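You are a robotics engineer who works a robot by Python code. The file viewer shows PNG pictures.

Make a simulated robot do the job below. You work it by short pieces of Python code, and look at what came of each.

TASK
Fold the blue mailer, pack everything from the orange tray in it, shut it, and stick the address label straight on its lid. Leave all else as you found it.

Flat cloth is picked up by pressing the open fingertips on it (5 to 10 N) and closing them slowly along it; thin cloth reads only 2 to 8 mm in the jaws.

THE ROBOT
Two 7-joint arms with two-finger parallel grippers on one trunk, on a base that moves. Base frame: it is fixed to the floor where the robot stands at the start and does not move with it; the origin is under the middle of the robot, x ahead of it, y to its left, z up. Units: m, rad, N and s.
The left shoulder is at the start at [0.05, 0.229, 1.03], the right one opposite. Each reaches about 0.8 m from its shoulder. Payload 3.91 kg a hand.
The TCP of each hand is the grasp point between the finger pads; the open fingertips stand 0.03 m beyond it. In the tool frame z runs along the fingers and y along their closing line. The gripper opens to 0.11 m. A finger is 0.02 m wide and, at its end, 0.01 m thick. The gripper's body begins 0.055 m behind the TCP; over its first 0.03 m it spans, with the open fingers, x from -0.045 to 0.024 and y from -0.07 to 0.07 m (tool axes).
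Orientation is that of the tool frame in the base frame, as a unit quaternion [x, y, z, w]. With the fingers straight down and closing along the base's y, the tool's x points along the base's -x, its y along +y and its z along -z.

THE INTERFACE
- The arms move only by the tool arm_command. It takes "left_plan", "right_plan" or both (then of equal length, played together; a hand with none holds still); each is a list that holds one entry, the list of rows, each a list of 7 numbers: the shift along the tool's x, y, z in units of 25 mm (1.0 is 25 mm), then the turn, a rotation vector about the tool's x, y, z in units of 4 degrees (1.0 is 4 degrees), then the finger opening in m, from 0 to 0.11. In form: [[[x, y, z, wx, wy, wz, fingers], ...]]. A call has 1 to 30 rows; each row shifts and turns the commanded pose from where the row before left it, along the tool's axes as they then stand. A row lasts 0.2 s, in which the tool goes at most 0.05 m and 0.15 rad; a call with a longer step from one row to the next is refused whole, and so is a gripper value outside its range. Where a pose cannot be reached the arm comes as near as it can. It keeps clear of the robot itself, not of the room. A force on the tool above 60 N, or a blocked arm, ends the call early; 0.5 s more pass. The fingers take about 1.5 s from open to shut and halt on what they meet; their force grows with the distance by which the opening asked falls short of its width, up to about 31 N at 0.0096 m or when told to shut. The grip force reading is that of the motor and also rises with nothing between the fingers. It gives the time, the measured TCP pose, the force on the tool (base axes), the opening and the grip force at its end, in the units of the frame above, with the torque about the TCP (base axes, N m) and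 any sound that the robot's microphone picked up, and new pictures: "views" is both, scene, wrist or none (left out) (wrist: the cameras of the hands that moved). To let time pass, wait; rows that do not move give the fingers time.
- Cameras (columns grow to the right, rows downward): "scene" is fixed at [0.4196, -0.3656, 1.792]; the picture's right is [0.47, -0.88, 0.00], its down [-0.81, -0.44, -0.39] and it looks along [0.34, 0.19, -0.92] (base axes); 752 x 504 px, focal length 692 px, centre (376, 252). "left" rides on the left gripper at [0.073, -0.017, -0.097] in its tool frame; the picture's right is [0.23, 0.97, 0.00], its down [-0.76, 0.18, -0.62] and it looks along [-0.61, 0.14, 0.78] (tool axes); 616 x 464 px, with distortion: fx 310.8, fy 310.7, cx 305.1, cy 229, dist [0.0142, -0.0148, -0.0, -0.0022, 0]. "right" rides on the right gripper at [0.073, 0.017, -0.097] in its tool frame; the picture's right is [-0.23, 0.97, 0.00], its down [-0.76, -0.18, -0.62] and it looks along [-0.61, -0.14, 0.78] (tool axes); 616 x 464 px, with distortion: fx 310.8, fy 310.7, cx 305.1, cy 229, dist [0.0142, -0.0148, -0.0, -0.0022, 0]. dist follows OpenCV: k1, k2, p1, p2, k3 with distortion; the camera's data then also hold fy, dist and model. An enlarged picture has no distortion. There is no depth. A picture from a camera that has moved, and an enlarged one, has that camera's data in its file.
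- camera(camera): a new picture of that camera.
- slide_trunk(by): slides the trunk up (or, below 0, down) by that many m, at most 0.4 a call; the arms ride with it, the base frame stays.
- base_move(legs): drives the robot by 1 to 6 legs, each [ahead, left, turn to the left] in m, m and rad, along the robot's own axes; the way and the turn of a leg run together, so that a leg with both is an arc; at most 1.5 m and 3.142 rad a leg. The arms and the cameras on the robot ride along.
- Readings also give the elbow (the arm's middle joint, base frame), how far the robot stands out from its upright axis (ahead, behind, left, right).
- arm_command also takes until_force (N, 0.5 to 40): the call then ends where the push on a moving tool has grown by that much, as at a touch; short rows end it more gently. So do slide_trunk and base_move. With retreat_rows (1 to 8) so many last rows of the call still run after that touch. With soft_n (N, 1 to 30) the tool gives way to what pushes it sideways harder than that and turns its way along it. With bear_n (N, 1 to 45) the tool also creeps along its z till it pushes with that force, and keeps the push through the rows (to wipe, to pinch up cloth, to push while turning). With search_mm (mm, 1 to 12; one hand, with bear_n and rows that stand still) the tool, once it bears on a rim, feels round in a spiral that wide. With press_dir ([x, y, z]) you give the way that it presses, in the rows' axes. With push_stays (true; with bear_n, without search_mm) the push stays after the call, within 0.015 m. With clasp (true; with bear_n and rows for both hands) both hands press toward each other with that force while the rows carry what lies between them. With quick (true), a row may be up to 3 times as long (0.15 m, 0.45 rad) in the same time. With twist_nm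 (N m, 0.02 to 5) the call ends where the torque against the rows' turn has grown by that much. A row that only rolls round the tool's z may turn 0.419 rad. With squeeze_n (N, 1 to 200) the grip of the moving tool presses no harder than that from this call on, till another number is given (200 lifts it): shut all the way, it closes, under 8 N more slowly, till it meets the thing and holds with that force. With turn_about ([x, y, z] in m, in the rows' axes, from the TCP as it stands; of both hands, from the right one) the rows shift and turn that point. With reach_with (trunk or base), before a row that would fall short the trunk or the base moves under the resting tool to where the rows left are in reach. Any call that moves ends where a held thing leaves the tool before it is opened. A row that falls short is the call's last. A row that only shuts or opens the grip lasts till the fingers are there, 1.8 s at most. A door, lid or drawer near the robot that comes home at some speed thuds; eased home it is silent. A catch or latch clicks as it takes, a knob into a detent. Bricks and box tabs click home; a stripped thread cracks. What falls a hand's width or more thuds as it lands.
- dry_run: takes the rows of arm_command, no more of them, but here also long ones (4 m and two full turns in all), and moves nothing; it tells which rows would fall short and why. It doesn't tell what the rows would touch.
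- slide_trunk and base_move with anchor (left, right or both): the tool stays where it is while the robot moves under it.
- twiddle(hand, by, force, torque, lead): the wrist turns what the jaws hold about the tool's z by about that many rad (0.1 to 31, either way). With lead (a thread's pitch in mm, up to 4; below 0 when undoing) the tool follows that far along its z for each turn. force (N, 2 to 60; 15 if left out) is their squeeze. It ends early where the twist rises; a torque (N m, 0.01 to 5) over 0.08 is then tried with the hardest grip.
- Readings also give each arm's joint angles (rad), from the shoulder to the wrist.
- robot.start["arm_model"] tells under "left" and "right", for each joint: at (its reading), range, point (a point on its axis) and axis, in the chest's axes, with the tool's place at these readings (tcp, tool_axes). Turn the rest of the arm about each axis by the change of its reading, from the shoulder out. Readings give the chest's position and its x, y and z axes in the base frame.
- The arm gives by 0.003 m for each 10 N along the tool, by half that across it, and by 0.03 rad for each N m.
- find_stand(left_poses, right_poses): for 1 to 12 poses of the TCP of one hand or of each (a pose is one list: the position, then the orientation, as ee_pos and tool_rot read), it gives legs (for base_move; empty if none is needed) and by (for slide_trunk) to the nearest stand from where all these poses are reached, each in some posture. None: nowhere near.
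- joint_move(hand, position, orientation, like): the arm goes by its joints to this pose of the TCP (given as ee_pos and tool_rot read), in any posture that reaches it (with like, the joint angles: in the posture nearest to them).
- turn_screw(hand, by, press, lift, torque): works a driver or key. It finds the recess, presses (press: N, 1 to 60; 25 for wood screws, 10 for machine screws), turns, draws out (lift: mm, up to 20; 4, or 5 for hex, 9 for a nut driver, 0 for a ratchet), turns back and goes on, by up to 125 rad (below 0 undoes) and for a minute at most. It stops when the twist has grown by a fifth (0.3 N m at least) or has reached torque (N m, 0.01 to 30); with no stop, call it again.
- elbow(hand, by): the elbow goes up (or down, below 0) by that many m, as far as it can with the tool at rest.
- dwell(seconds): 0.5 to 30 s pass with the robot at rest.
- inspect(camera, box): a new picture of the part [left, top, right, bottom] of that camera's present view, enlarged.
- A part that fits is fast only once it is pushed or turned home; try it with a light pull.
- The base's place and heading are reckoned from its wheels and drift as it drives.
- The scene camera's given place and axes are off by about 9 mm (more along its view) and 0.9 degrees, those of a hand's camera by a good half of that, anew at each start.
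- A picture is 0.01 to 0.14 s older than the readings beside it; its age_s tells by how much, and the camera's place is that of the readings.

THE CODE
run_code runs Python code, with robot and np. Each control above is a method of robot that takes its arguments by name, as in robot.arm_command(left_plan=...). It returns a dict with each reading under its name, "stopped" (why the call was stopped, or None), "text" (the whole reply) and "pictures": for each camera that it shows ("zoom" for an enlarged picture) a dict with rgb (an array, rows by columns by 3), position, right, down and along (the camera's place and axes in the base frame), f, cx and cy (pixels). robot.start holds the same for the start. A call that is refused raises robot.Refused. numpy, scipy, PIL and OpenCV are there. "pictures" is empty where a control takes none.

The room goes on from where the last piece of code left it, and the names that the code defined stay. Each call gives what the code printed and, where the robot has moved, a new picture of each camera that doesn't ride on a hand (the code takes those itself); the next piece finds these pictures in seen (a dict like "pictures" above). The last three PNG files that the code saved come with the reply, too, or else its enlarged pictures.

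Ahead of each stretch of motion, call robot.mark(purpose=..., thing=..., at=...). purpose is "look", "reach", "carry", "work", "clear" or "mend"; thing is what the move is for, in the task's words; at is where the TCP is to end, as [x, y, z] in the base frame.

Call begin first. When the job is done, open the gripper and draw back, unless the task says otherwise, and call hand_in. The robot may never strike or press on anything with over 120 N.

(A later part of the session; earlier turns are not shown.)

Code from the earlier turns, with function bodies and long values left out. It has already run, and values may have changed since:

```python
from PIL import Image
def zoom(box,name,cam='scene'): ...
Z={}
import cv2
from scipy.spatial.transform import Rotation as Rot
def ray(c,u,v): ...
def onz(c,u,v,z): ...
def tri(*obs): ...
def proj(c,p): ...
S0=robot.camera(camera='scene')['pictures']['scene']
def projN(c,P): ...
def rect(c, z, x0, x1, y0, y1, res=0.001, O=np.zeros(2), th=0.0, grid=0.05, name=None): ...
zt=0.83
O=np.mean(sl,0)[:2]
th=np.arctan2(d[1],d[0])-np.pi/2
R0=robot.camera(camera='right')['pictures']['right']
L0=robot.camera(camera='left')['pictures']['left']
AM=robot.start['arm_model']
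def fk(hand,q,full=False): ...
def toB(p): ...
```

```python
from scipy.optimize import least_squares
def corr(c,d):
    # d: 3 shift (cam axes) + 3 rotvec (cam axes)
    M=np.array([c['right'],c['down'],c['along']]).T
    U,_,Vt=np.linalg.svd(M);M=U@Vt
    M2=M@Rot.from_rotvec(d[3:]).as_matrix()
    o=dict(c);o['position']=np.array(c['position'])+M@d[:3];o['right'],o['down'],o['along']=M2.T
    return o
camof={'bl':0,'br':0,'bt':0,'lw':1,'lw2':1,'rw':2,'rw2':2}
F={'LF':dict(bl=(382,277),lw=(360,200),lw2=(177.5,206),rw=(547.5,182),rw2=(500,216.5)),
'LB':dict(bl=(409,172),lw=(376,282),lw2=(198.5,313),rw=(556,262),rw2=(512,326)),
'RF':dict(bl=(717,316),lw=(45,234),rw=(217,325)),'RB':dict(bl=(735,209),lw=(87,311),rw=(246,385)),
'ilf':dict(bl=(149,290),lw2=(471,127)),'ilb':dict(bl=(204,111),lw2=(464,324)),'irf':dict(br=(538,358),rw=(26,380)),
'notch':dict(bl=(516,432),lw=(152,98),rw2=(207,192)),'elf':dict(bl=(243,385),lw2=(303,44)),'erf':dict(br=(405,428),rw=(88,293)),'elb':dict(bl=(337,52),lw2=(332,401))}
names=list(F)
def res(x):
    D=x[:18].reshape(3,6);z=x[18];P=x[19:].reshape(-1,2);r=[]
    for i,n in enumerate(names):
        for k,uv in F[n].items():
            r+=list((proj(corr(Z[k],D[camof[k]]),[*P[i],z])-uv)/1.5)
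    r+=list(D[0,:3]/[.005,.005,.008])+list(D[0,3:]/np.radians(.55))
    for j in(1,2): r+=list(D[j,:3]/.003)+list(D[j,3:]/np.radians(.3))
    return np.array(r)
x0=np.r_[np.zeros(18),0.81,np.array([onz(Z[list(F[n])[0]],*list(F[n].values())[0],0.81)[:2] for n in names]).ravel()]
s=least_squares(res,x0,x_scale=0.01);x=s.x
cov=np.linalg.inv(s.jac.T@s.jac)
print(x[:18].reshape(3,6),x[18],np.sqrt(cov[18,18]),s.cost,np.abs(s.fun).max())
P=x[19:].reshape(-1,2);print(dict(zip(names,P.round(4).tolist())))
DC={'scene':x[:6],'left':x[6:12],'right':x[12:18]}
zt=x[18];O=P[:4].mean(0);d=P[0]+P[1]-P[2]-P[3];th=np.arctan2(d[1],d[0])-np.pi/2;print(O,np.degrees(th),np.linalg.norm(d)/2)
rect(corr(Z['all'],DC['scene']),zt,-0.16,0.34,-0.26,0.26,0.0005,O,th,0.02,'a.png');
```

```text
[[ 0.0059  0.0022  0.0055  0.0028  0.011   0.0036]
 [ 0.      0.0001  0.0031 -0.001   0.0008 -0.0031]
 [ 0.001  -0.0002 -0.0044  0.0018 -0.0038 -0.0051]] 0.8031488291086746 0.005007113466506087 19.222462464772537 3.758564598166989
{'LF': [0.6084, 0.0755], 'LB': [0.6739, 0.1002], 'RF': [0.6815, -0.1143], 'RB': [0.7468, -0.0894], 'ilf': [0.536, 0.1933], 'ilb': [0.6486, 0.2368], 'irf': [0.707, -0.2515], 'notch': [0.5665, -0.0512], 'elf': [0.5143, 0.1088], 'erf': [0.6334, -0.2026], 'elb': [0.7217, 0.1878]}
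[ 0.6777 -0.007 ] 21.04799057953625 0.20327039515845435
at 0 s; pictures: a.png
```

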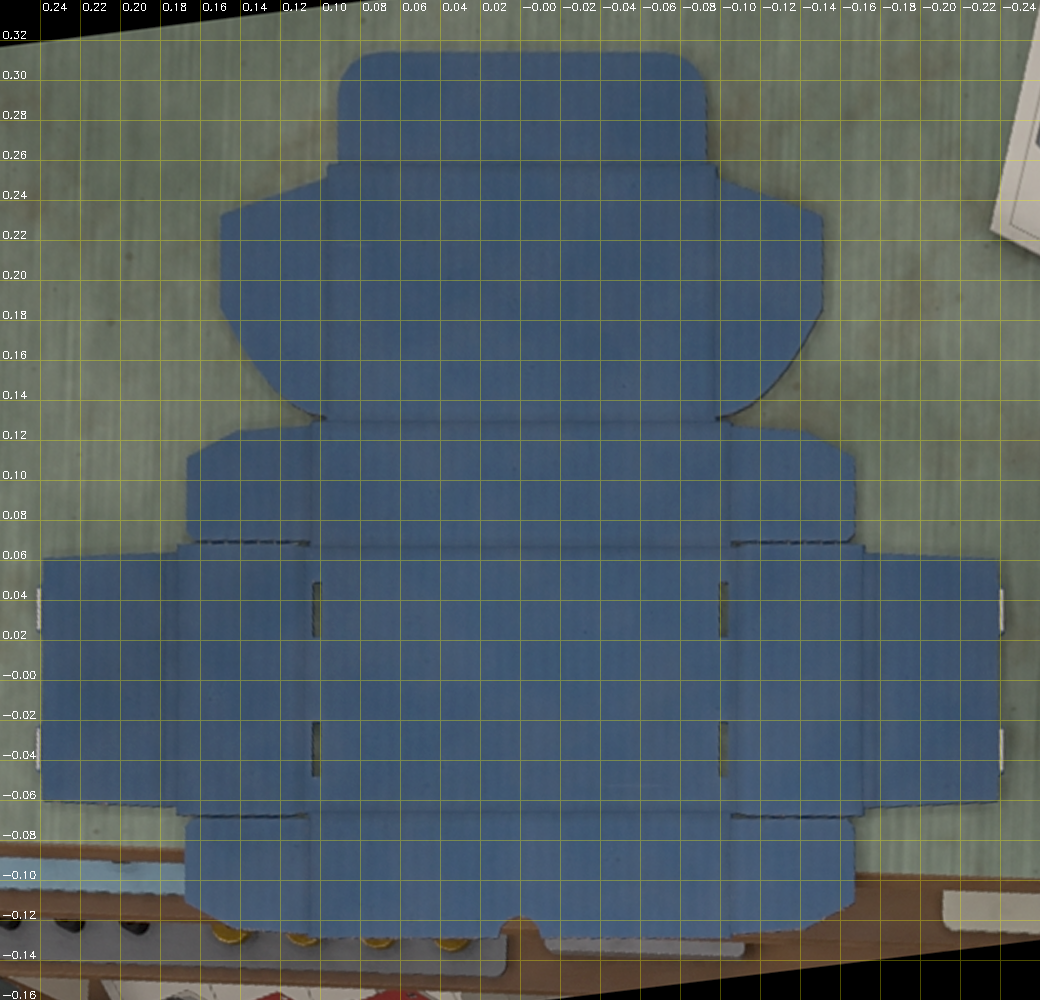

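```python
def Rz(a): return Rot.from_rotvec([0,0,a]).as_matrix()
def Ry(a): return Rot.from_rotvec([0,a,0]).as_matrix()
def Rx(a): return Rot.from_rotvec([a,0,0]).as_matrix()
rad=np.radians
def ori(z,y):
    z=np.array(z,float);z/=np.linalg.norm(z);y=np.array(y,float);y=y-z*(y@z);y/=np.linalg.norm(y)
    return np.array([np.cross(y,z),y,z]).T
def tip(p,R): return (np.array(p,float)-0.03*R[:,2],R)   # pose from fingertip point
def ik(hand,P,R,q0,it=150):
    lo,hi=np.array(AM[hand]['range']).T;q=np.array(q0,float)
    for _ in range(it):
        p,r,pts,axs=fk(hand,q,True)
        e=np.r_[P-p,0.3*Rot.from_matrix(R@r.T).as_rotvec()]
        if np.linalg.norm(e)<3e-4:break
        J=np.vstack([np.cross(axs,p-pts).T,0.3*axs.T])
        free=np.ones(7,bool)
        for _2 in range(3):
            Jf=J*free;dq=Jf.T@np.linalg.solve(Jf@Jf.T+1e-4*np.eye(6),e)
            bad=((q<=lo+1e-6)&(dq<0))|((q>=hi-1e-6)&(dq>0))
            if not bad.any():break
            free&=~bad
        dq*=min(1,0.3/max(1e-9,np.abs(dq).max()));q=np.clip(q+dq,lo,hi)
    return q,np.linalg.norm(e)
def allik(hand,P,R):
    # analytic, by swivel angle; chest frame
    sg=1 if hand=='left' else -1
    lo,hi=np.array(AM[hand]['range']).T
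    S=np.array([0.05,0.229*sg,0]);W=P-0.19*R[:,2];d=np.linalg.norm(W-S)
    a=np.hypot(.31,.02);b=np.hypot(.3,.02)
    if d>a+b-0.004: return []
    q4=np.pi-np.arccos((a*a+b*b-d*d)/(2*a*b))-np.arctan(.02/.31)*(-1)*(-1)*0
    # solve elbow angle numerically
    qs=np.linspace(0.13,2.6,200);w=np.array([0.02-0.02*np.cos(qs)+0.3*np.sin(qs),0*qs,-0.31-0.3*np.cos(qs)-0.02*np.sin(qs)]).T
    q4=np.interp(-d,-np.linalg.norm(w,axis=1),qs)
    w0=np.array([0.02-0.02*np.cos(q4)+0.3*np.sin(q4),0,-0.31-0.3*np.cos(q4)-0.02*np.sin(q4)])
    n=(W-S)/d;Ra=Rot.align_vectors([n],[w0/np.linalg.norm(w0)])[0].as_matrix()
    out=[];T0=np.diag([-1.,1,-1])
    for sw in np.arange(0,360,6):
        R3=Rot.from_rotvec(n*rad(sw)).as_matrix()@Ra
        e=Rot.from_matrix(R3).as_euler('YXZ')
        for e1 in (e,np.array([e[0]+np.pi,np.pi-e[1],e[2]+np.pi])):
            q1=(-e1[0]+1.3)%(2*np.pi)-1.3;q2=(e1[1]*sg+np.pi)%(2*np.pi)-np.pi;q3=(e1[2]+np.pi)%(2*np.pi)-np.pi
            Rw=(R3@Ry(-q4)).T@R@T0.T
            f=Rot.from_matrix(Rw).as_euler('ZYZ')
            for f1 in (f,np.array([f[0]+np.pi,-f[1],f[2]+np.pi])):
                f1=(f1+np.pi)%(2*np.pi)-np.pi
                q=np.array([q1,q2,q3,q4,f1[0],-f1[1],f1[2]])
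                m=np.minimum(q-lo,hi-q).min()
                if m>0: out.append((m,q,S+R3@np.array([0.02,0,-0.31])))
    return out
import warnings;warnings.filterwarnings('ignore')
for h in('left','right'):
    P_,R_=fk(h,AM[h]['at']);o=allik(h,P_,R_);i=np.argmin([np.abs(a[1]-AM[h]['at']).max() for a in o]);print(o[i],AM[h]['at'],fk(h,o[i][1])[0]-P_)
def dirv(az,el): return np.array([np.cos(rad(az))*np.cos(rad(el)),np.sin(rad(az))*np.cos(rad(el)),-np.sin(rad(el))])
sx=-0.046
K={'right':{},'left':{}}
for sgn,nm in((1,'u'),(-1,'d')):
  for a in (0,45,90,115):
    Rr=Ry(rad(a))@ori([1,0,0],[0,0,sgn]);piv=np.array([0.021-0.07*a/115,-0.02,0])
    K['right']['H%s%d'%(nm,a)]=tip(piv+Ry(rad(a))@np.array([-0.116,0,0]),Rr)
K['right']['fw']=tip([-0.16,-0.03,-0.02],ori(dirv(0,35),[0,1,0]))
K['right']['bear']=tip([0.035,-0.14,0.025],ori(dirv(90,45),[-1,0,0]))
K['right']['swl']=tip([-0.095,-0.15,-0.02],ori(dirv(20,40),[0,1,0]))
K['right']['roll']=tip([-0.05,-0.10,0.02],ori([0,0,-1],[0,1,0]))
K['left']['drag']=tip([0.0,0.03,0],ori([0,0,-1],[0,1,0]))
K['left']['hold']=tip([-0.04,0.02,0],ori(dirv(-90,60),[1,0,0]))
K['left']['bear']=tip([0.035,0.14,0.025],ori(dirv(-90,45),[1,0,0]))
K['left']['swl']=tip([-0.095,0.15,-0.02],ori(dirv(-20,40),[0,1,0]))
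K['left']['roll']=tip([-0.05,0.10,0.02],ori([0,0,-1],[0,1,0]))
def evalst(X,Y,hd,zc,K=K):
    Rb=Rz(rad(hd));c=np.array([X,Y,zc]);s=''
    for h in K:
        for n,(p,R) in K[h].items():
            o=allik(h,Rb.T@(p-c),Rb.T@R);sg=1 if h=='left' else -1
            o=[a for a in o if a[2][1]*sg>0.2 and a[2][2]+zc>0.13]
            s+=' %s%s:%s'%(h[0],n,'%.2f'%max(a[0] for a in o) if o else '--')
    print((X,Y,hd,zc),s)
for X in(-0.48,-0.53):
  for hd in(0,-15):
    for zc in(0.25,0.35,0.45): evalst(X,0.14,hd,zc)
```

```text
(np.float64(0.015140733871948031), array([ 1.9041,  0.3143, -1.2477,  1.527 , -1.2435,  1.992 , -1.8066]), array([0.332 , 0.3068, 0.1044])) [1.886, 0.30823, -1.22243, 1.52681, -1.25995, 2.00992, -1.80031] [-0.  0. -0.]
(np.float64(0.010344485624063093), array([ 2.9346, -0.3535, -2.5553,  1.7198, -0.4103,  1.45  , -2.537 ]), array([ 0.1268, -0.1321,  0.285 ])) [-0.26023, 2.33368, 0.68085, 1.71985, -0.79186, 1.7092, -2.56755] [-0.0159  0.2111 -0.0762]
(-0.48, 0.14, 0, 0.25)  rHu0:0.01 rHu45:-- rHu90:0.57 rHu115:0.31 rHd0:0.01 rHd45:-- rHd90:0.57 rHd115:0.31 rfw:-- rbear:0.74 rswl:0.08 rroll:0.58 ldrag:-- lhold:0.62 lbear:0.97 lswl:0.16 lroll:0.53
(-0.48, 0.14, 0, 0.35)  rHu0:0.42 rHu45:0.00 rHu90:0.66 rHu115:0.41 rHd0:0.42 rHd45:0.00 rHd90:0.66 rHd115:0.41 rfw:0.14 rbear:0.82 rswl:0.31 rroll:0.65 ldrag:-- lhold:0.59 lbear:0.92 lswl:0.38 lroll:0.52
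(-0.48, 0.14, 0, 0.45)  rHu0:0.91 rHu45:0.23 rHu90:0.70 rHu115:0.50 rHd0:0.91 rHd45:0.23 rHd90:0.70 rHd115:0.50 rfw:0.50 rbear:0.78 rswl:0.63 rroll:0.82 ldrag:-- lhold:0.52 lbear:0.80 lswl:0.70 lroll:0.48
(-0.48, 0.14, -15, 0.25)  rHu0:0.21 rHu45:0.11 rHu90:0.62 rHu115:-- rHd0:0.21 rHd45:0.11 rHd90:0.62 rHd115:-- rfw:-- rbear:0.66 rswl:0.24 rroll:0.63 ldrag:0.62 lhold:0.68 lbear:0.74 lswl:-- lroll:0.67
(-0.48, 0.14, -15, 0.35)  rHu0:0.60 rHu45:0.20 rHu90:0.66 rHu115:-- rHd0:0.60 rHd45:0.20 rHd90:0.66 rHd115:-- rfw:0.24 rbear:0.65 rswl:0.45 rroll:0.72 ldrag:0.61 lhold:0.79 lbear:0.87 lswl:0.24 lroll:0.69
(-0.48, 0.14, -15, 0.45)  rHu0:0.85 rHu45:0.40 rHu90:0.69 rHu115:-- rHd0:0.85 rHd45:0.40 rHd90:0.69 rHd115:-- rfw:0.59 rbear:-- rswl:0.76 rroll:0.80 ldrag:0.54 lhold:0.87 lbear:1.11 lswl:0.57 lroll:0.74
(-0.53, 0.14, 0, 0.25)  rHu0:0.21 rHu45:0.07 rHu90:0.56 rHu115:0.21 rHd0:0.21 rHd45:0.07 rHd90:0.56 rHd115:0.21 rfw:-- rbear:0.67 rswl:0.22 rroll:0.62 ldrag:-- lhold:0.56 lbear:0.85 lswl:0.29 lroll:0.48
(-0.53, 0.14, 0, 0.35)  rHu0:0.59 rHu45:0.16 rHu90:0.64 rHu115:0.33 rHd0:0.59 rHd45:0.16 rHd90:0.64 rHd115:0.33 rfw:0.22 rbear:0.72 rswl:0.43 rroll:0.69 ldrag:-- lhold:0.52 lbear:0.78 lswl:0.50 lroll:0.47
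(-0.53, 0.14, 0, 0.45)  rHu0:0.91 rHu45:0.36 rHu90:0.70 rHu115:0.42 rHd0:0.91 rHd45:0.36 rHd90:0.70 rHd115:0.42 rfw:0.56 rbear:-- rswl:0.74 rroll:0.84 ldrag:-- lhold:0.42 lbear:0.62 lswl:0.80 lroll:0.40
(-0.53, 0.14, -15, 0.25)  rHu0:0.38 rHu45:0.29 rHu90:0.55 rHu115:-- rHd0:0.38 rHd45:0.29 rHd90:0.55 rHd115:-- rfw:0.10 rbear:-- rswl:0.40 rroll:0.65 ldrag:0.58 lhold:0.87 lbear:0.96 lswl:0.10 lroll:0.66
(-0.53, 0.14, -15, 0.35)  rHu0:0.68 rHu45:0.37 rHu90:0.60 rHu115:-- rHd0:0.68 rHd45:0.37 rHd90:0.60 rHd115:-- rfw:0.35 rbear:-- rswl:0.60 rroll:0.71 ldrag:0.56 lhold:0.91 lbear:1.04 lswl:0.33 lroll:0.71
(-0.53, 0.14, -15, 0.45)  rHu0:0.78 rHu45:0.55 rHu90:0.59 rHu115:-- rHd0:0.78 rHd45:0.55 rHd90:0.59 rHd115:-- rfw:0.68 rbear:-- rswl:0.90 rroll:0.74 ldrag:0.45 lhold:0.81 lbear:1.09 lswl:0.65 lroll:0.77
at 0 s; pictures: none, as the robot has not moved
```

```python
ZT=zt-0.002
RB=Rz(th);OB=np.array([O[0],O[1],ZT])
def B2W(p,R=None):
    return OB+RB@np.array(p,float) if R is None else (OB+RB@np.array(p,float),RB@R)
def W2B(p,R=None):
    return RB.T@(np.array(p,float)-OB) if R is None else (RB.T@(np.array(p,float)-OB),RB.T@R)
ST=robot.start
def pose(h,st=None):
    st=st or ST
    return np.array(st[h+'_ee_pos']),Rot.from_quat(st[h+'_tool_rot']).as_matrix()
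def show(r,extra=()):
    global ST
    ST={**ST,**{k:v for k,v in r.items() if k!='pictures'}}
    print('t',r.get('time_s'),'stopped:',r.get('stopped'))
    for h in('left','right'):
        if h+'_ee_pos' in r:
            p,R=W2B(*pose(h))
            print(' ',h,'tipB',p+0.03*R[:,2],'z',R[:,2].round(2),'y',R[:,1].round(2),'F_B',(RB.T@r[h+'_force']).round(1),'T_B',(RB.T@r[h+'_torque']).round(2),'w',r[h+'_gripper_width'],'gf',r[h+'_grasp_force'])
    known=('time_s','left_','right_','trunk','robot x','stands','chest')
    for l in r['text'].split('\n'):
        if not l.startswith(known) or any(e in l for e in extra): print('  |',l)
tg=B2W([-0.50,0.17,0]);hd=th+rad(-5)
x,y,h0=ST['robot x, y, heading']
d=Rz(-h0)@(tg-np.array([x,y,0]));dh=hd-h0
# arc leg: chord = V(dh) * [ahead,left]
V=np.array([[np.sin(dh),-(1-np.cos(dh))],[1-np.cos(dh),np.sin(dh)]])/dh
leg=np.linalg.solve(V,d[:2]);print(W2B([x,y,0]),tg,leg,dh)
robot.mark(purpose='reach',thing='blue mailer',at=B2W([0.02,0,0.03]).tolist())
r=robot.base_move(legs=[[float(leg[0]),float(leg[1]),float(dh)]]);show(r,('robot x','stands','chest'))
r=robot.slide_trunk(by=0.16,anchor='both');show(r,('robot x','stands','chest','joint','elbow','trunk'))
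for c,n in(('left','b.png'),('right','c.png')):
    r=robot.camera(camera=c); Image.fromarray(r['pictures'][c]['rgb']).save(n)
```

```text
[-0.6329  0.2508 -0.8011] [ 0.15   -0.0279  0.8011] [ 0.1481 -0.0492] 0.2770902739419405
t 1.6 stopped: None
  left tipB [-0.0856  0.185   0.2416] z [ 0.  0. -1.] y [0.08 1.   0.  ] F_B [ 0.1  0.3 -0.5] T_B [ 0.03 -0.01  0.01] w 0.1101 gf 0.1
  right tipB [-0.1497 -0.1552  0.2758] z [ 0.  0. -1.] y [0.08 1.   0.  ] F_B [-0.3 -0.4 -1.3] T_B [-0.03  0.    0.  ] w 0.1101 gf 0.1
  | robot x, y, heading: [0.1479, -0.0254, 0.284]
  | stands out: [0.459, 0.295, 0.373, 0.519]
  | chest position: [0.1486, -0.0278, 1.0302]
  | chest axes: [[0.96, 0.2801, -0.0002], [-0.2801, 0.96, 0.0], [0.0002, 0.0001, 1.0]]
t 4.7 stopped: None
  left tipB [-0.0846  0.1838  0.2404] z [ 0.  0. -1.] y [0.08 1.   0.  ] F_B [-0.5 -1.  -0.2] T_B [-0.02 -0.02  0.02] w 0.1101 gf 0.0
  right tipB [-0.1484 -0.1557  0.2749] z [ 0. -0. -1.] y [ 0.08  1.   -0.  ] F_B [ 0.8  0.6 -0.4] T_B [-0.03  0.02 -0.02] w 0.1101 gf 0.1
  | left_joint angles: [1.602, 0.407, -1.382, 1.791, -1.497, 1.759, -1.749]
  | left_elbow: [0.383, 0.3882, 1.2036]
  | right_joint angles: [-0.424, 2.196, 0.525, 2.049, -1.056, 1.337, -2.431]
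  | right_elbow: [0.422, -0.4439, 1.3578]
  | trunk travel left (down, up): [-0.41, 0.093]
  | robot x, y, heading: [0.1517, -0.0281, 0.285]
  | stands out: [0.459, 0.295, 0.392, 0.549]
  | chest position: [0.1486, -0.0272, 1.1909]
  | chest axes: [[0.9598, 0.2805, 0.0], [-0.2805, 0.9598, 0.0], [0.0, 0.0, 1.0]]
at 5 s; pictures: scene, b.png, c.png
```

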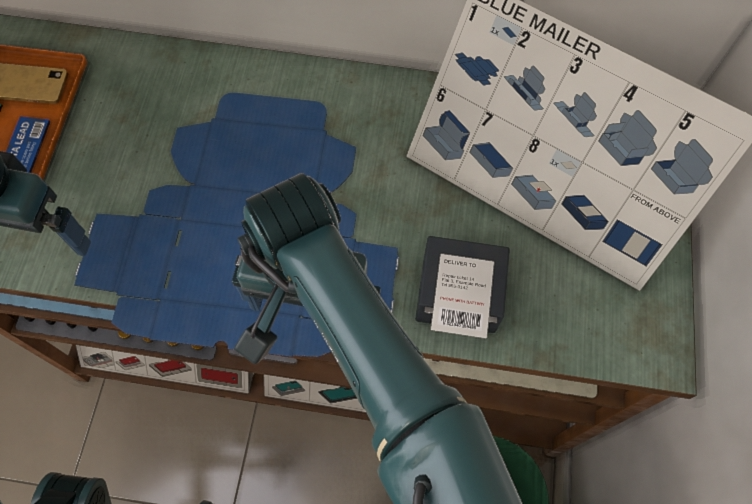

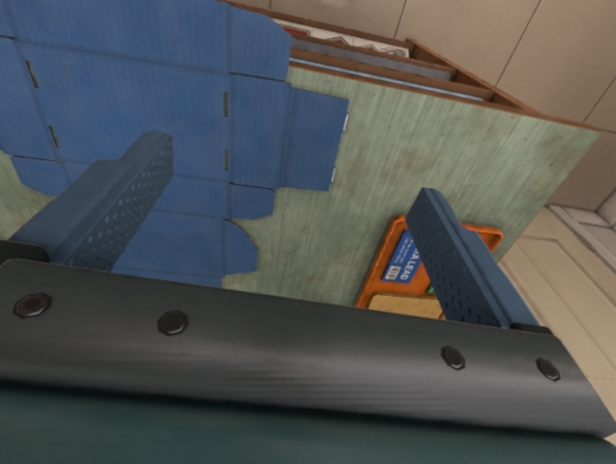

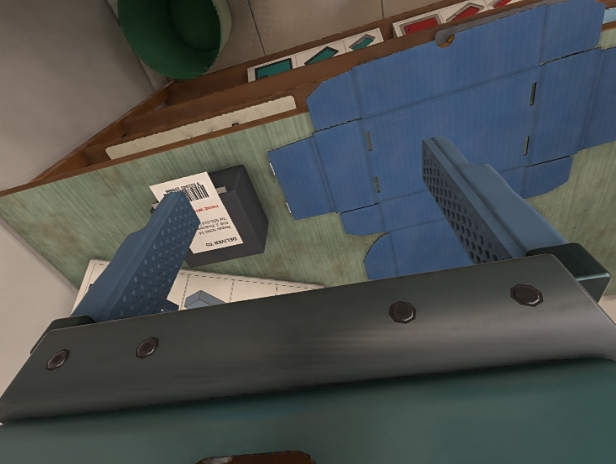

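```python
def cam(c):
    p=robot.camera(camera=c)['pictures'][c]; return corr(p,DC[c])
def zcam(c,box):
    p=robot.inspect(camera=c,box=[int(b) for b in box])['pictures']['zoom']; return corr(p,DC[c])
DIM=dict(a=0.0665,b=0.108,h=0.0625,e=0.105,ear=0.062,lid=0.129,lb=0.097,flap=0.056,ow=0.063,st=0.007,iw=0.061)
def boxmodel(A={},pos=(0,0,0.002),yaw=0,Rb=None):
    g=lambda k:rad(A.get(k,0));D=DIM;a,b,h,e=D['a'],D['b'],D['h'],D['e']
    out={}
    def add(n,T,pts): out[n]=np.array([T[0]+T[1]@np.array([x,y,0]) for x,y in pts])
    def ch(T,p,R): return (T[0]+T[1]@np.array(p,float),T[1]@R)
    T0=(np.array(pos,float),Rz(rad(yaw)) if Rb is None else Rb)
    add('floor',T0,[(-a,-b),(a,-b),(a,b),(-a,b)])
    Tf=ch(T0,[-a,0,0],Ry(g('f')));add('f',Tf,[(0,-e),(0,e),(-h,e),(-h,.01),(-h+.01,0),(-h,-.01),(-h,-e)])
    Tb=ch(T0,[a,0,0],Ry(-g('b')));add('b',Tb,[(0,-e),(0,e),(h,e),(h,-e)])
    Tl=ch(Tb,[h,0,0],Ry(-g('lid')));lb=D['lb'];add('lid',Tl,[(0,-lb),(0,lb),(D['lid'],lb),(D['lid'],-lb)])
    Tt=ch(Tl,[D['lid'],0,0],Ry(-g('t')));add('t',Tt,[(0,-.093),(0,.093),(.038,.093),(.05,.087),(.056,.074),(.056,-.074),(.05,-.087),(.038,-.093)])
    for s,n in((1,'L'),(-1,'R')):
        for sx_,T,m in((-1,Tf,'ef'),(1,Tb,'eb')):
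            add(m+n,ch(T,[0,s*e,0],Rx(s*g(m+n))),[(sx_*x,s*y) for x,y in[(.003,0),(.003,.062),(.045,.062),(.058,.036),(.061,0)]])
        add('w'+n,ch(Tl,[0,s*lb,0],Rx(s*g('w'+n))),[(x,s*y) for x,y in[(.003,0),(.008,.013),(.022,.029),(.056,.054),(.103,.054),(.122,0)]])
        To=ch(T0,[0,s*b,0],Rx(s*g('o'+n)));add('o'+n,To,[(-a,0),(a,0),(a,s*D['ow']),(-a,s*D['ow'])])
        Ts=ch(To,[0,s*D['ow'],0],Rx(s*g('i'+n)/2));Ti=ch(Ts,[0,s*D['st'],0],Rx(s*g('i'+n)/2))
        add('i'+n,Ti,[(-.063,0),(.063,0),(.0605,s*D['iw']),(-.0605,s*D['iw'])])
        for sx_ in(1,-1): add('slot%s%d'%(n,sx_),T0,[(sx_*.0215,s*.0995),(sx_*.0485,s*.0995),(sx_*.0485,s*.104),(sx_*.0215,s*.104)])
    return out
def overlay(c,M,name=None,sc=1.5,col=(255,255,0),gam=0.8,pts=()):
    im=np.clip(255*(c['rgb']/255.)**gam,0,255).astype(np.uint8)
    im=cv2.resize(im,None,fx=sc,fy=sc,interpolation=cv2.INTER_CUBIC);ov=im.copy()
    for n,P in M.items():
        Q=np.vstack([np.linspace(P[i],P[(i+1)%len(P)],8) for i in range(len(P))])
        u,v=projN(c,OB+Q@RB.T);ok=(np.abs(u)<2000)&(np.abs(v)<2000)
        if c.get('dist') is not None:
            q=OB+Q@RB.T-c['position'];ok&=(q@c['along'])/np.linalg.norm(q,axis=1)>0.55
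        uv=((np.stack([u,v],1)+.5)*sc-.5)
        for i in range(len(Q)-1):
            if ok[i] and ok[i+1]: cv2.line(ov,tuple((uv[i]*16).astype(int).tolist()),tuple((uv[i+1]*16).astype(int).tolist()),col,1,cv2.LINE_AA,4)
    for p in pts:
        uv=(proj(c,B2W(p))+.5)*sc-.5;cv2.circle(ov,tuple(uv.astype(int).tolist()),3,(255,0,0),-1)
    im=cv2.addWeighted(im,0.45,ov,0.55,0)
    if name: Image.fromarray(im).save(name)
    return im
L1=cam('left');R1=cam('right')
M=boxmodel()
overlay(L1,M,'a.png',2);overlay(R1,M,'b.png',2);overlay(cam('scene'),M,'c.png');
```

```text
at 5 s; pictures: a.png, b.png, c.png
```

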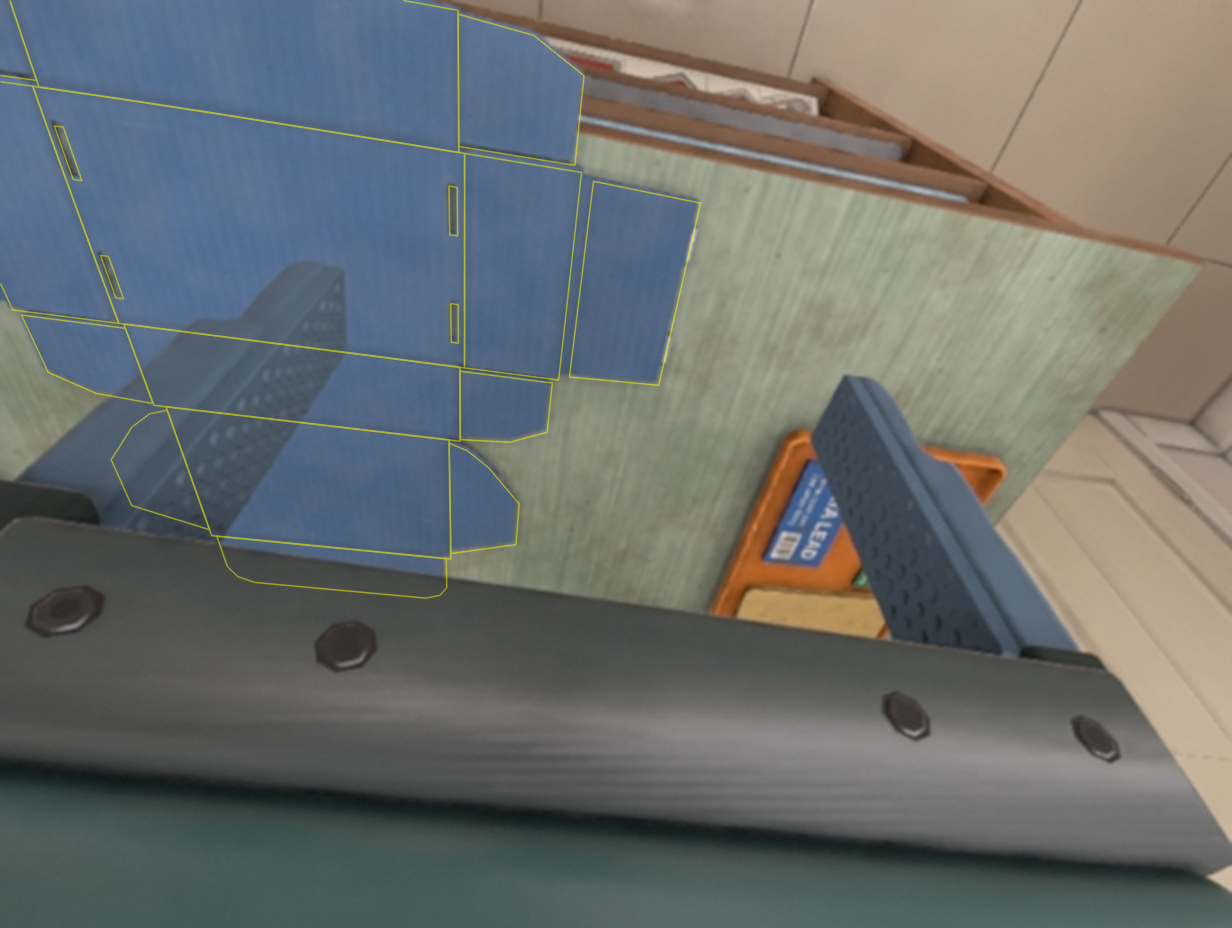

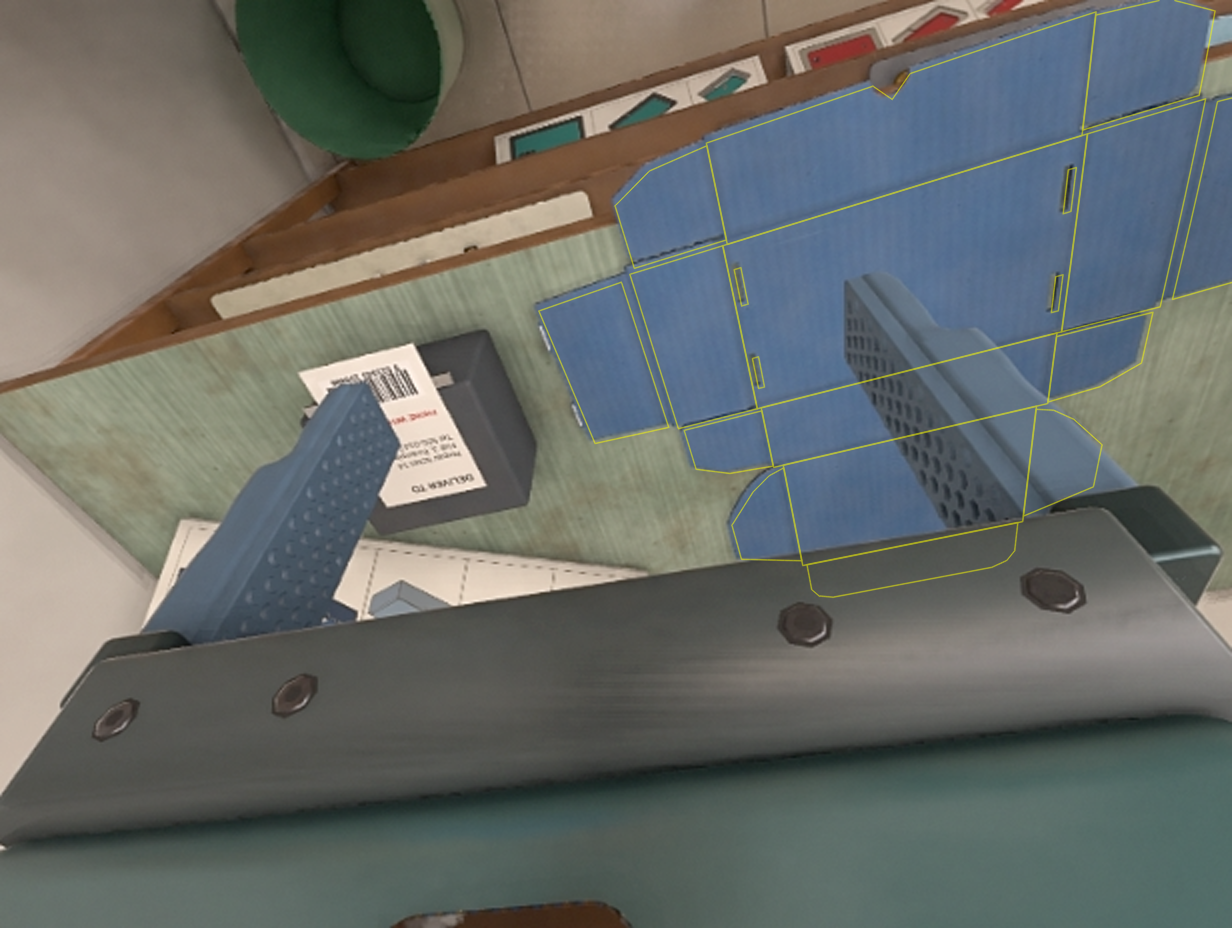

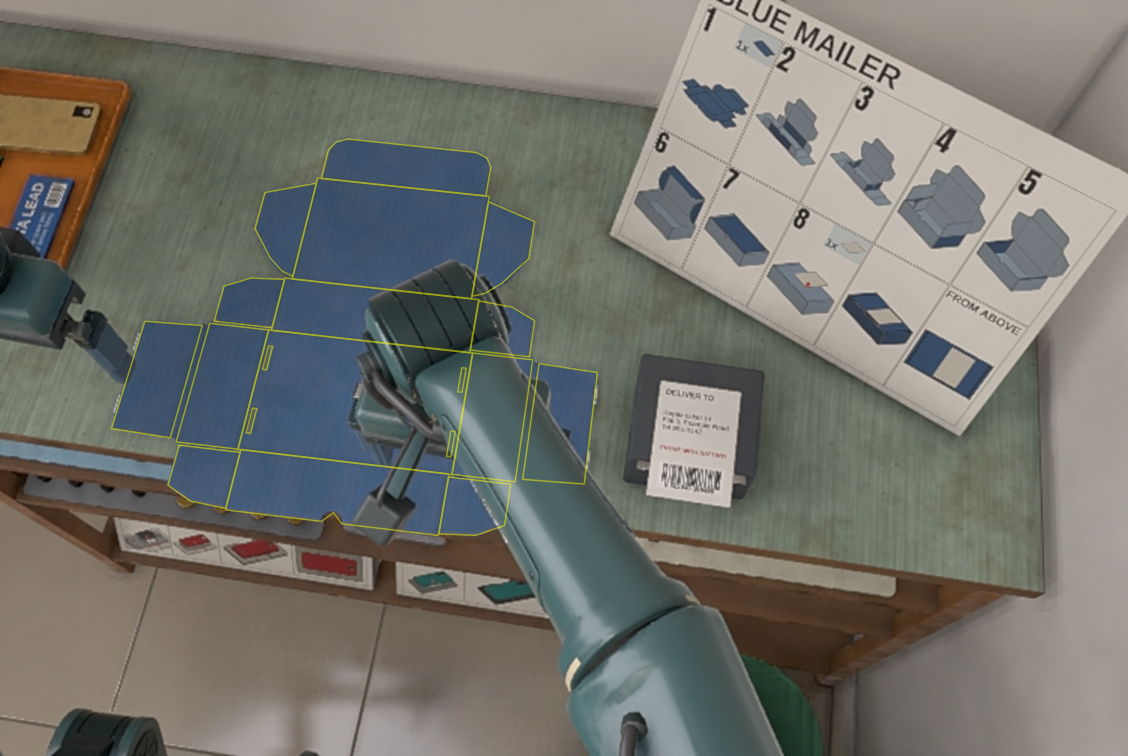

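```python
from scipy.spatial.transform import Slerp
CMD={h:pose(h) for h in('left','right')}
GR={'left':0.11,'right':0.11}
def TB(p,R,g=None):
    """key: fingertip point p (B frame), R (B frame), opening"""
    return (np.array(p,float),R,g)
def curtip(h):
    p,R=W2B(*CMD[h]);return (p+0.03*R[:,2],R,GR[h])
def interp(k0,k1,n):
    sl=Slerp([0,1],Rot.from_matrix([k0[1],k1[1]]))
    return [(k0[0]+(k1[0]-k0[0])*t,sl(t).as_matrix(),k0[2]+(k1[2]-k0[2])*t) for t in np.arange(1,n+1)/n]
def need(k0,k1,v,w):
    d=np.linalg.norm((k1[0]-0.03*k1[1][:,2])-(k0[0]-0.03*k0[1][:,2]));a=Rot.from_matrix(k0[1].T@k1[1]).magnitude()
    return max(d/v,a/w,abs(k1[2]-k0[2])/0.02)
def path(h,keys,v=0.035,w=0.12,start=None,smooth=False):
    k0=start or curtip(h);ks=[k0]
    for k in keys: ks.append((np.array(k[0],float),k[1],ks[-1][2] if len(k)<3 or k[2] is None else k[2]))
    out=[]
    if not smooth:
        for a,b in zip(ks[:-1],ks[1:]): out+=interp(a,b,max(1,int(np.ceil(need(a,b,v,w)-1e-6))))
        return out
    # rounded corners (Chaikin), even pace
    for _ in range(3):
        n=[ks[0]]
        for i,(a,b) in enumerate(zip(ks[:-1],ks[1:])):
            q=interp(a,b,4)
            if i>0:n.append(q[0])
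            if i<len(ks)-2:n.append(q[2])
        n.append(ks[-1]);ks=n
    return resample(ks,None,v,w)
def resample(ks,n,v=0.035,w=0.12):
    s=np.r_[0,np.cumsum([need(a,b,v,w)+1e-9 for a,b in zip(ks[:-1],ks[1:])])]
    n=n or max(1,int(np.ceil(s[-1])));t=np.arange(1,n+1)/n*s[-1];t[-1]=s[-1]
    sl=Slerp(s,Rot.from_matrix([k[1] for k in ks]));P=np.array([k[0] for k in ks]);G=[k[2] for k in ks]
    return [(np.array([np.interp(x,s,P[:,i]) for i in range(3)]),sl(x).as_matrix(),float(np.interp(x,s,G))) for x in t]
def torows(h,ks,start=None):
    p,R=start or CMD[h];rows=[]
    for k in ks:
        P,RR=B2W(k[0]-0.03*k[1][:,2],k[1])
        rows.append([*(R.T@(P-p)/0.025).tolist(),*(Rot.from_matrix(R.T@RR).as_rotvec()/rad(4)).tolist(),float(np.clip(k[2],0,0.11))]);p,R=P,RR
    return rows,(p,R)
def dry(left=None,right=None):
    kw={}
    for h,ks in(('left',left),('right',right)):
        if ks:
            if len(ks)>30: ks=[ks[i] for i in np.round(np.linspace(0,len(ks)-1,30)).astype(int)]
            kw[h+'_plan']=[torows(h,ks)[0]]
    if len(kw)==2:
        n=max(len(v[0]) for v in kw.values())
        for v in kw.values(): v[0]+= [[0]*6+[v[0][-1][6]]]*(n-len(v[0]))
    t=robot.dry_run(**kw)['text'];print('dry:',t);return t
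def go(left=None,right=None,quiet=False,resync=False,**opt):
    pl={h:ks for h,ks in(('left',left),('right',right)) if ks}
    n=max(len(k) for k in pl.values())
    for h in pl:
        if len(pl[h])<n: pl[h]=list(pl[h])+[pl[h][-1]]*(n-len(pl[h]))
    for i in range(0,n,30):
        kw={};end={}
        for h,ks in pl.items():
            rows,end[h]=torows(h,ks[i:i+30]);kw[h+'_plan']=[rows]
        r=robot.arm_command(**kw,**opt)
        for h in pl:
            GR[h]=kw[h+'_plan'][0][-1][6]
            CMD[h]=pose(h,r) if (r['stopped'] or resync) else end[h]
        if r['stopped']:break
    if not quiet or r['stopped']: show(r)
    else: ST.update({k:v for k,v in r.items() if k!='pictures'})
    for h in pl:
        e=np.linalg.norm(pose(h,r)[0]-CMD[h][0]);a=Rot.from_matrix(pose(h,r)[1].T@CMD[h][1]).magnitude()
        if e>0.002 or a>0.02: print('  lag',h,(RB.T@(pose(h,r)[0]-CMD[h][0])).round(4),round(a,3))
    return r
def mark(purpose,thing,k): robot.mark(purpose=purpose,thing=thing,at=B2W(k[0]-0.03*k[1][:,2]).round(4).tolist())
DOWN=ori([0,0,-1],[0,1,0])
for sgn in(1,-1):
    Rh=ori([1,0,0],[0,0,sgn]);print('camera side',Rh[:,0])
    ks=path('right',[TB([-0.17,-0.05,0.10],Slerp([0,1],Rot.from_matrix([DOWN,Rh]))(0.55).as_matrix(),0.05),TB([-0.145,0.03,0.001],Rh,0.04)],smooth=True)
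    ks+=[TB([-0.094,0.03,0.001],Rh,0.04)]
    for a in (15,30,45,60,75,90,105,120):
        piv=np.array([0.022-0.07*a/115,0.03,0.001]);ks.append(TB(piv+Ry(rad(a))@np.array([-0.116,0,0]),Ry(rad(a))@Rh,0))
    print(len(ks));dry(right=ks)
dry(left=path('left',[TB([0.02,0,0.0],DOWN,0.07),TB([-0.025,0.07,0],DOWN)]));
```

```text
camera side [0. 1. 0.]
27
dry: right hand would fall short: row 7, 8, 9, 10, 11, 12, 13, 14, 15, 16, 17, 18, 19, 20, 21, 22, 23, 24, 25, 26, 27 (row 7: joint 4 at its end (1 is at the shoulder); short by 0.018 m and 0.087 rad; another posture of the arm reaches the last pose; with reach_with the robot looks for a place from which the rows are in reach)
camera side [ 0. -1.  0.]
27
dry: right hand would fall short: row 6, 7, 8, 9, 10, 11, 12, 13, 14, 15, 16, 17, 18, 19, 20, 21, 22, 23, 24, 25, 26, 27 (row 6: joint 4 at its end (1 is at the shoulder); short by 0.014 m and 0.07 rad; another posture of the arm reaches the last pose; with reach_with the robot looks for a place from which the rows are in reach)
dry: left hand would fall short: row 10 (row 10: joint 2 at its end (1 is at the shoulder); short by 0.019 m and 0.0 rad; another posture of the arm reaches the last pose; with reach_with the robot looks for a place from which the rows are in reach)
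at 5 s; pictures: scene
```

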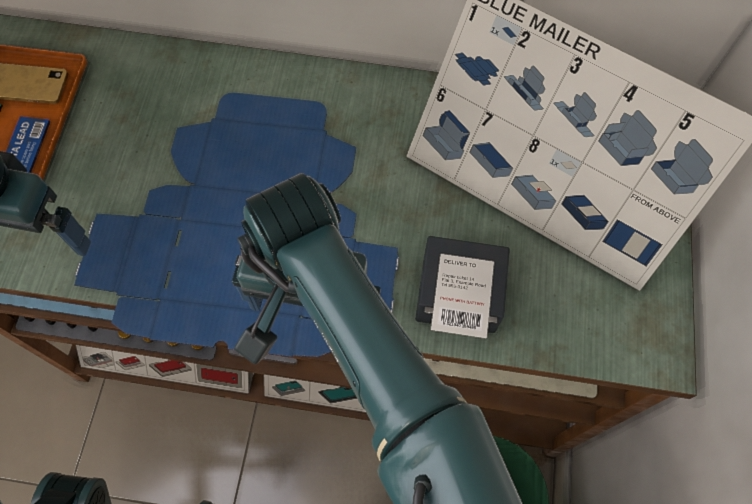

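```python
def slerp(A,B_,t): return Slerp([0,1],Rot.from_matrix([A,B_]))(t).as_matrix()
YW=rad(-1.8)
for sgn in(1,-1):
    Rh=Rz(YW)@ori([1,0,0],[0,0,sgn]);print('camera side',Rh[:,0])
    ks=path('right',[TB([-0.16,-0.06,0.07],slerp(DOWN,Rh,0.25),0.06),TB([-0.155,0.01,0.015],slerp(DOWN,Rh,0.65),0.04),TB([-0.145,0.04,0.001],Rh,0.04)],smooth=True)
    print(len(ks))
    ks+=[TB([-0.094,0.04,0.001],Rh,0.04)]
    for a in (20,40,60,80,100,120):
        piv=np.array([0.022-0.07*a/115,0.04,0.001]);ks.append(TB(piv+Ry(rad(a))@np.array([-0.116,0,0]),Ry(rad(a))@Rh,0))
    print(len(ks));dry(right=ks)
dry(left=path('left',[TB([0.0,0.055,0.0],DOWN,0.07),TB([-0.044,0.14,0],DOWN)]));
```

```text
camera side [0.0314 0.9995 0.    ]
19
26
dry: right hand would fall short: row 8, 9, 10, 11, 12, 13, 14, 15, 16, 17, 18, 19, 20, 21, 22, 23, 24, 25, 26 (row 8: joint 1, 5 at its end (1 is at the shoulder); short by 0.011 m and 0.07 rad; another posture of the arm reaches the last pose; with reach_with the robot looks for a place from which the rows are in reach)
camera side [-0.0314 -0.9995  0.    ]
19
26
dry: right hand would fall short: row 7, 8, 9, 10, 11, 12, 13, 14, 15, 16, 17, 18, 19, 20, 21, 22, 23, 24, 25, 26 (row 7: joint 1, 2 at its end (1 is at the shoulder); short by 0.023 m and 0.105 rad; another posture of the arm reaches the last pose; with reach_with the robot looks for a place from which the rows are in reach)
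dry: every row is in reach
at 5 s; pictures: scene
```

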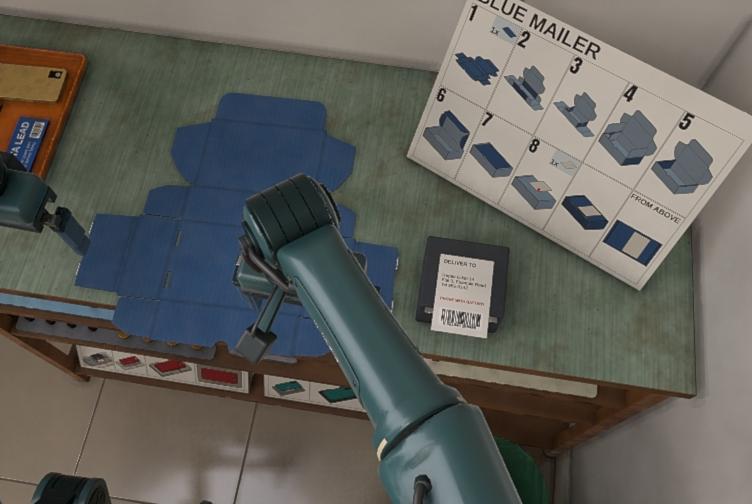

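```python
_allik=allik
def allik2(hand,P,R):
    o=_allik(hand,P,R)
    if hand=='right': o=[(m,q*np.array([1,1,-1,1,-1,1,-1]),e) for m,q,e in o]
    return o
def chest():
    return np.array(ST['chest position']),np.array(ST['chest axes']).T
def toC(k):
    P,R=B2W(k[0]-0.03*k[1][:,2],k[1]);c,Rc=chest();return Rc.T@(P-c),Rc.T@R
def elB(e):
    c,Rc=chest();return W2B(c+Rc@e)
def post(h,k,n=8,filt=True):
    P,R=toC(k);o=allik2(h,P,R);sg=1 if h=='left' else -1
    if filt:o=[a for a in o if a[2][1]*sg>0.12 and a[0]>0.05]
    o.sort(key=lambda a:(a[1][5]>0,a[2][2]))
    for a in o[::max(1,len(o)//n)]: print('   m%.2f'%a[0],a[1].round(2),'elbowB',elB(a[2]).round(2),'err %.3f'%np.linalg.norm(fk(h,a[1])[0]-P))
for sgn in(-1,):
    Rh=Rz(YW)@ori([1,0,0],[0,0,sgn])
    print('pre');post('right',TB([-0.145,0.04,0.001],Rh),12)
    for a in (0,40,80,120):
        piv=np.array([0.022-0.07*a/115,0.04,0.001]);print(a);post('right',TB(piv+Ry(rad(a))@np.array([-0.116,0,0]),Ry(rad(a))@Rh,0))
```

```text
pre
   m0.74 [-0.35  0.37 -0.8   1.77 -1.85 -0.85  0.4 ] elbowB [-0.56 -0.15  0.11] err 0.000
   m0.74 [-0.21  0.47 -0.99  1.77 -1.7  -1.01  0.36] elbowB [-0.53 -0.18  0.11] err 0.000
   m0.58 [-0.5   0.18 -0.55  1.77 -2.16 -0.63  0.55] elbowB [-0.61 -0.09  0.11] err 0.000
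   m0.74 [ 0.04  0.56 -1.32  1.77 -1.5  -1.26  0.35] elbowB [-0.47 -0.21  0.12] err 0.000
   m0.20 [-0.6  -0.04 -0.34  1.77 -2.66 -0.46  0.91] elbowB [-0.63 -0.03  0.12] err 0.000
   m0.42 [ 0.42  0.57 -1.8   1.77 -1.25 -1.58  0.42] elbowB [-0.38 -0.22  0.14] err 0.000
   m0.27 [ 0.6   0.51 -2.02  1.77 -1.11 -1.73  0.48] elbowB [-0.33 -0.21  0.15] err 0.000
   m0.07 [ 0.81  0.38 -2.32  1.77 -0.88 -1.94  0.62] elbowB [-0.28 -0.18  0.18] err 0.000
   m0.29 [-0.4   0.31 -0.71  1.77  1.2   0.77 -2.71] elbowB [-0.58 -0.13  0.11] err 0.000
   m0.21 [-0.13  0.51 -1.09  1.77  1.52  1.1  -2.79] elbowB [-0.51 -0.19  0.11] err 0.000
   m0.50 [-0.54  0.11 -0.48  1.77  0.84  0.56 -2.5 ] elbowB [-0.62 -0.07  0.12] err 0.000
   m0.22 [ 0.14  0.58 -1.44  1.77  1.71  1.34 -2.78] elbowB [-0.44 -0.22  0.12] err 0.000
   m0.29 [-0.63 -0.11 -0.28  1.77  0.26  0.43 -2.06] elbowB [-0.63 -0.01  0.13] err 0.000
   m0.28 [ 0.42  0.57 -1.8   1.77  1.9   1.58 -2.73] elbowB [-0.38 -0.22  0.14] err 0.000
   m0.05 [-0.67 -0.35 -0.08  1.77 -0.46  0.46 -1.48] elbowB [-0.63  0.06  0.15] err 0.000
   m0.13 [ 0.75  0.43 -2.23  1.77  2.18  1.88 -2.58] elbowB [-0.29 -0.19  0.17] err 0.000
0
   m0.61 [-0.32  0.21 -0.62  1.7  -1.94 -0.65  0.42] elbowB [-0.55 -0.11  0.09] err 0.000
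   m0.41 [-0.43  0.01 -0.39  1.7  -2.36 -0.44  0.67] elbowB [-0.58 -0.05  0.1 ] err 0.000
   m0.73 [ 0.24  0.54 -1.41  1.7  -1.34 -1.27  0.37] elbowB [-0.41 -0.21  0.12] err 0.000
   m0.30 [ 0.76  0.46 -2.1   1.7  -0.94 -1.71  0.57] elbowB [-0.29 -0.2   0.17] err 0.000
   m0.24 [-0.27  0.27 -0.7   1.7   1.3   0.72 -2.76] elbowB [-0.54 -0.13  0.09] err 0.000
   m0.20 [-0.09  0.43 -0.98  1.7   1.54  0.96 -2.81] elbowB [-0.49 -0.17  0.1 ] err 0.000
   m0.21 [ 0.15  0.53 -1.3   1.7   1.74  1.2  -2.79] elbowB [-0.43 -0.2   0.12] err 0.000
   m0.34 [ 0.6   0.52 -1.88  1.7   2.05  1.57 -2.66] elbowB [-0.33 -0.21  0.16] err 0.000
   m0.07 [ 1.01  0.25 -2.47  1.7   2.53  1.93 -2.34] elbowB [-0.23 -0.15  0.21] err 0.000
40
   m0.24 [-0.13  0.1  -0.56  2.27 -0.4  -1.33 -1.13] elbowB [-0.5  -0.08  0.08] err 0.000
   m0.24 [-0.02  0.25 -0.67  2.27 -0.35 -1.4  -0.95] elbowB [-0.47 -0.13  0.09] err 0.000
   m0.24 [ 0.11  0.39 -0.81  2.27 -0.3  -1.46 -0.76] elbowB [-0.43 -0.17  0.1 ] err 0.000
   m0.24 [ 0.36  0.56 -1.07  2.27 -0.19 -1.53 -0.48] elbowB [-0.38 -0.22  0.14] err 0.000
   m0.24 [ 0.8   0.66 -1.51  2.27 -0.03 -1.58 -0.1 ] elbowB [-0.3  -0.25  0.21] err 0.000
   m0.24 [ 1.26  0.6  -1.98  2.27  0.13 -1.56  0.29] elbowB [-0.23 -0.24  0.3 ] err 0.000
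   m0.23 [ 1.61  0.39 -2.34  2.27  0.28 -1.48  0.66] elbowB [-0.19 -0.19  0.39] err 0.000
   m0.14 [-0.18  0.02 -0.51  2.27  2.73  1.29  1.92] elbowB [-0.51 -0.05  0.08] err 0.000
   m0.16 [-0.26 -0.15 -0.42  2.27  2.7   1.21  1.74] elbowB [-0.53 -0.    0.09] err 0.000
80
   m0.08 [ 0.91  0.39 -0.94  1.83  0.84 -1.93 -0.6 ] elbowB [-0.24 -0.18  0.22] err 0.000
   m0.36 [ 1.24  0.52 -1.35  1.83  1.13 -1.65 -0.41] elbowB [-0.22 -0.22  0.3 ] err 0.000
   m0.68 [ 1.61  0.52 -1.81  1.83  1.37 -1.33 -0.31] elbowB [-0.2  -0.22  0.4 ] err 0.000
   m0.35 [ 1.94  0.38 -2.22  1.83  1.61 -0.99 -0.28] elbowB [-0.2  -0.18  0.48] err 0.000
   m0.08 [ 0.91  0.39 -0.94  1.83 -2.3   1.93  2.54] elbowB [-0.24 -0.18  0.22] err 0.000
   m0.27 [ 1.24  0.52 -1.35  1.83 -2.01  1.65  2.73] elbowB [-0.22 -0.22  0.3 ] err 0.000
   m0.17 [ 1.61  0.52 -1.81  1.83 -1.77  1.33  2.84] elbowB [-0.2  -0.22  0.4 ] err 0.000
   m0.14 [ 1.94  0.38 -2.22  1.83 -1.53  0.99  2.87] elbowB [-0.2  -0.18  0.48] err 0.000
120
   m0.05 [ 1.37 -0.06 -1.4   0.42  1.5  -1.95 -1.16] elbowB [-0.17 -0.05  0.33] err 0.000
   m0.12 [ 1.43 -0.06 -1.7   0.42  1.8  -1.89 -1.17] elbowB [-0.16 -0.05  0.34] err 0.000
   m0.18 [ 1.49 -0.07 -2.01  0.42  2.1  -1.83 -1.19] elbowB [-0.16 -0.05  0.36] err 0.000
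   m0.23 [ 1.55 -0.11 -2.31  0.42  2.4  -1.77 -1.24] elbowB [-0.16 -0.04  0.37] err 0.000
   m0.05 [ 1.37 -0.06 -1.4   0.42 -1.65  1.95  1.98] elbowB [-0.17 -0.05  0.33] err 0.000
   m0.12 [ 1.43 -0.06 -1.7   0.42 -1.34  1.89  1.97] elbowB [-0.16 -0.05  0.34] err 0.000
   m0.18 [ 1.49 -0.07 -2.01  0.42 -1.04  1.83  1.95] elbowB [-0.16 -0.05  0.36] err 0.000
   m0.23 [ 1.55 -0.11 -2.31  0.42 -0.74  1.77  1.91] elbowB [-0.16 -0.04  0.37] err 0.000
at 5 s; pictures: none, as the robot has not moved
```

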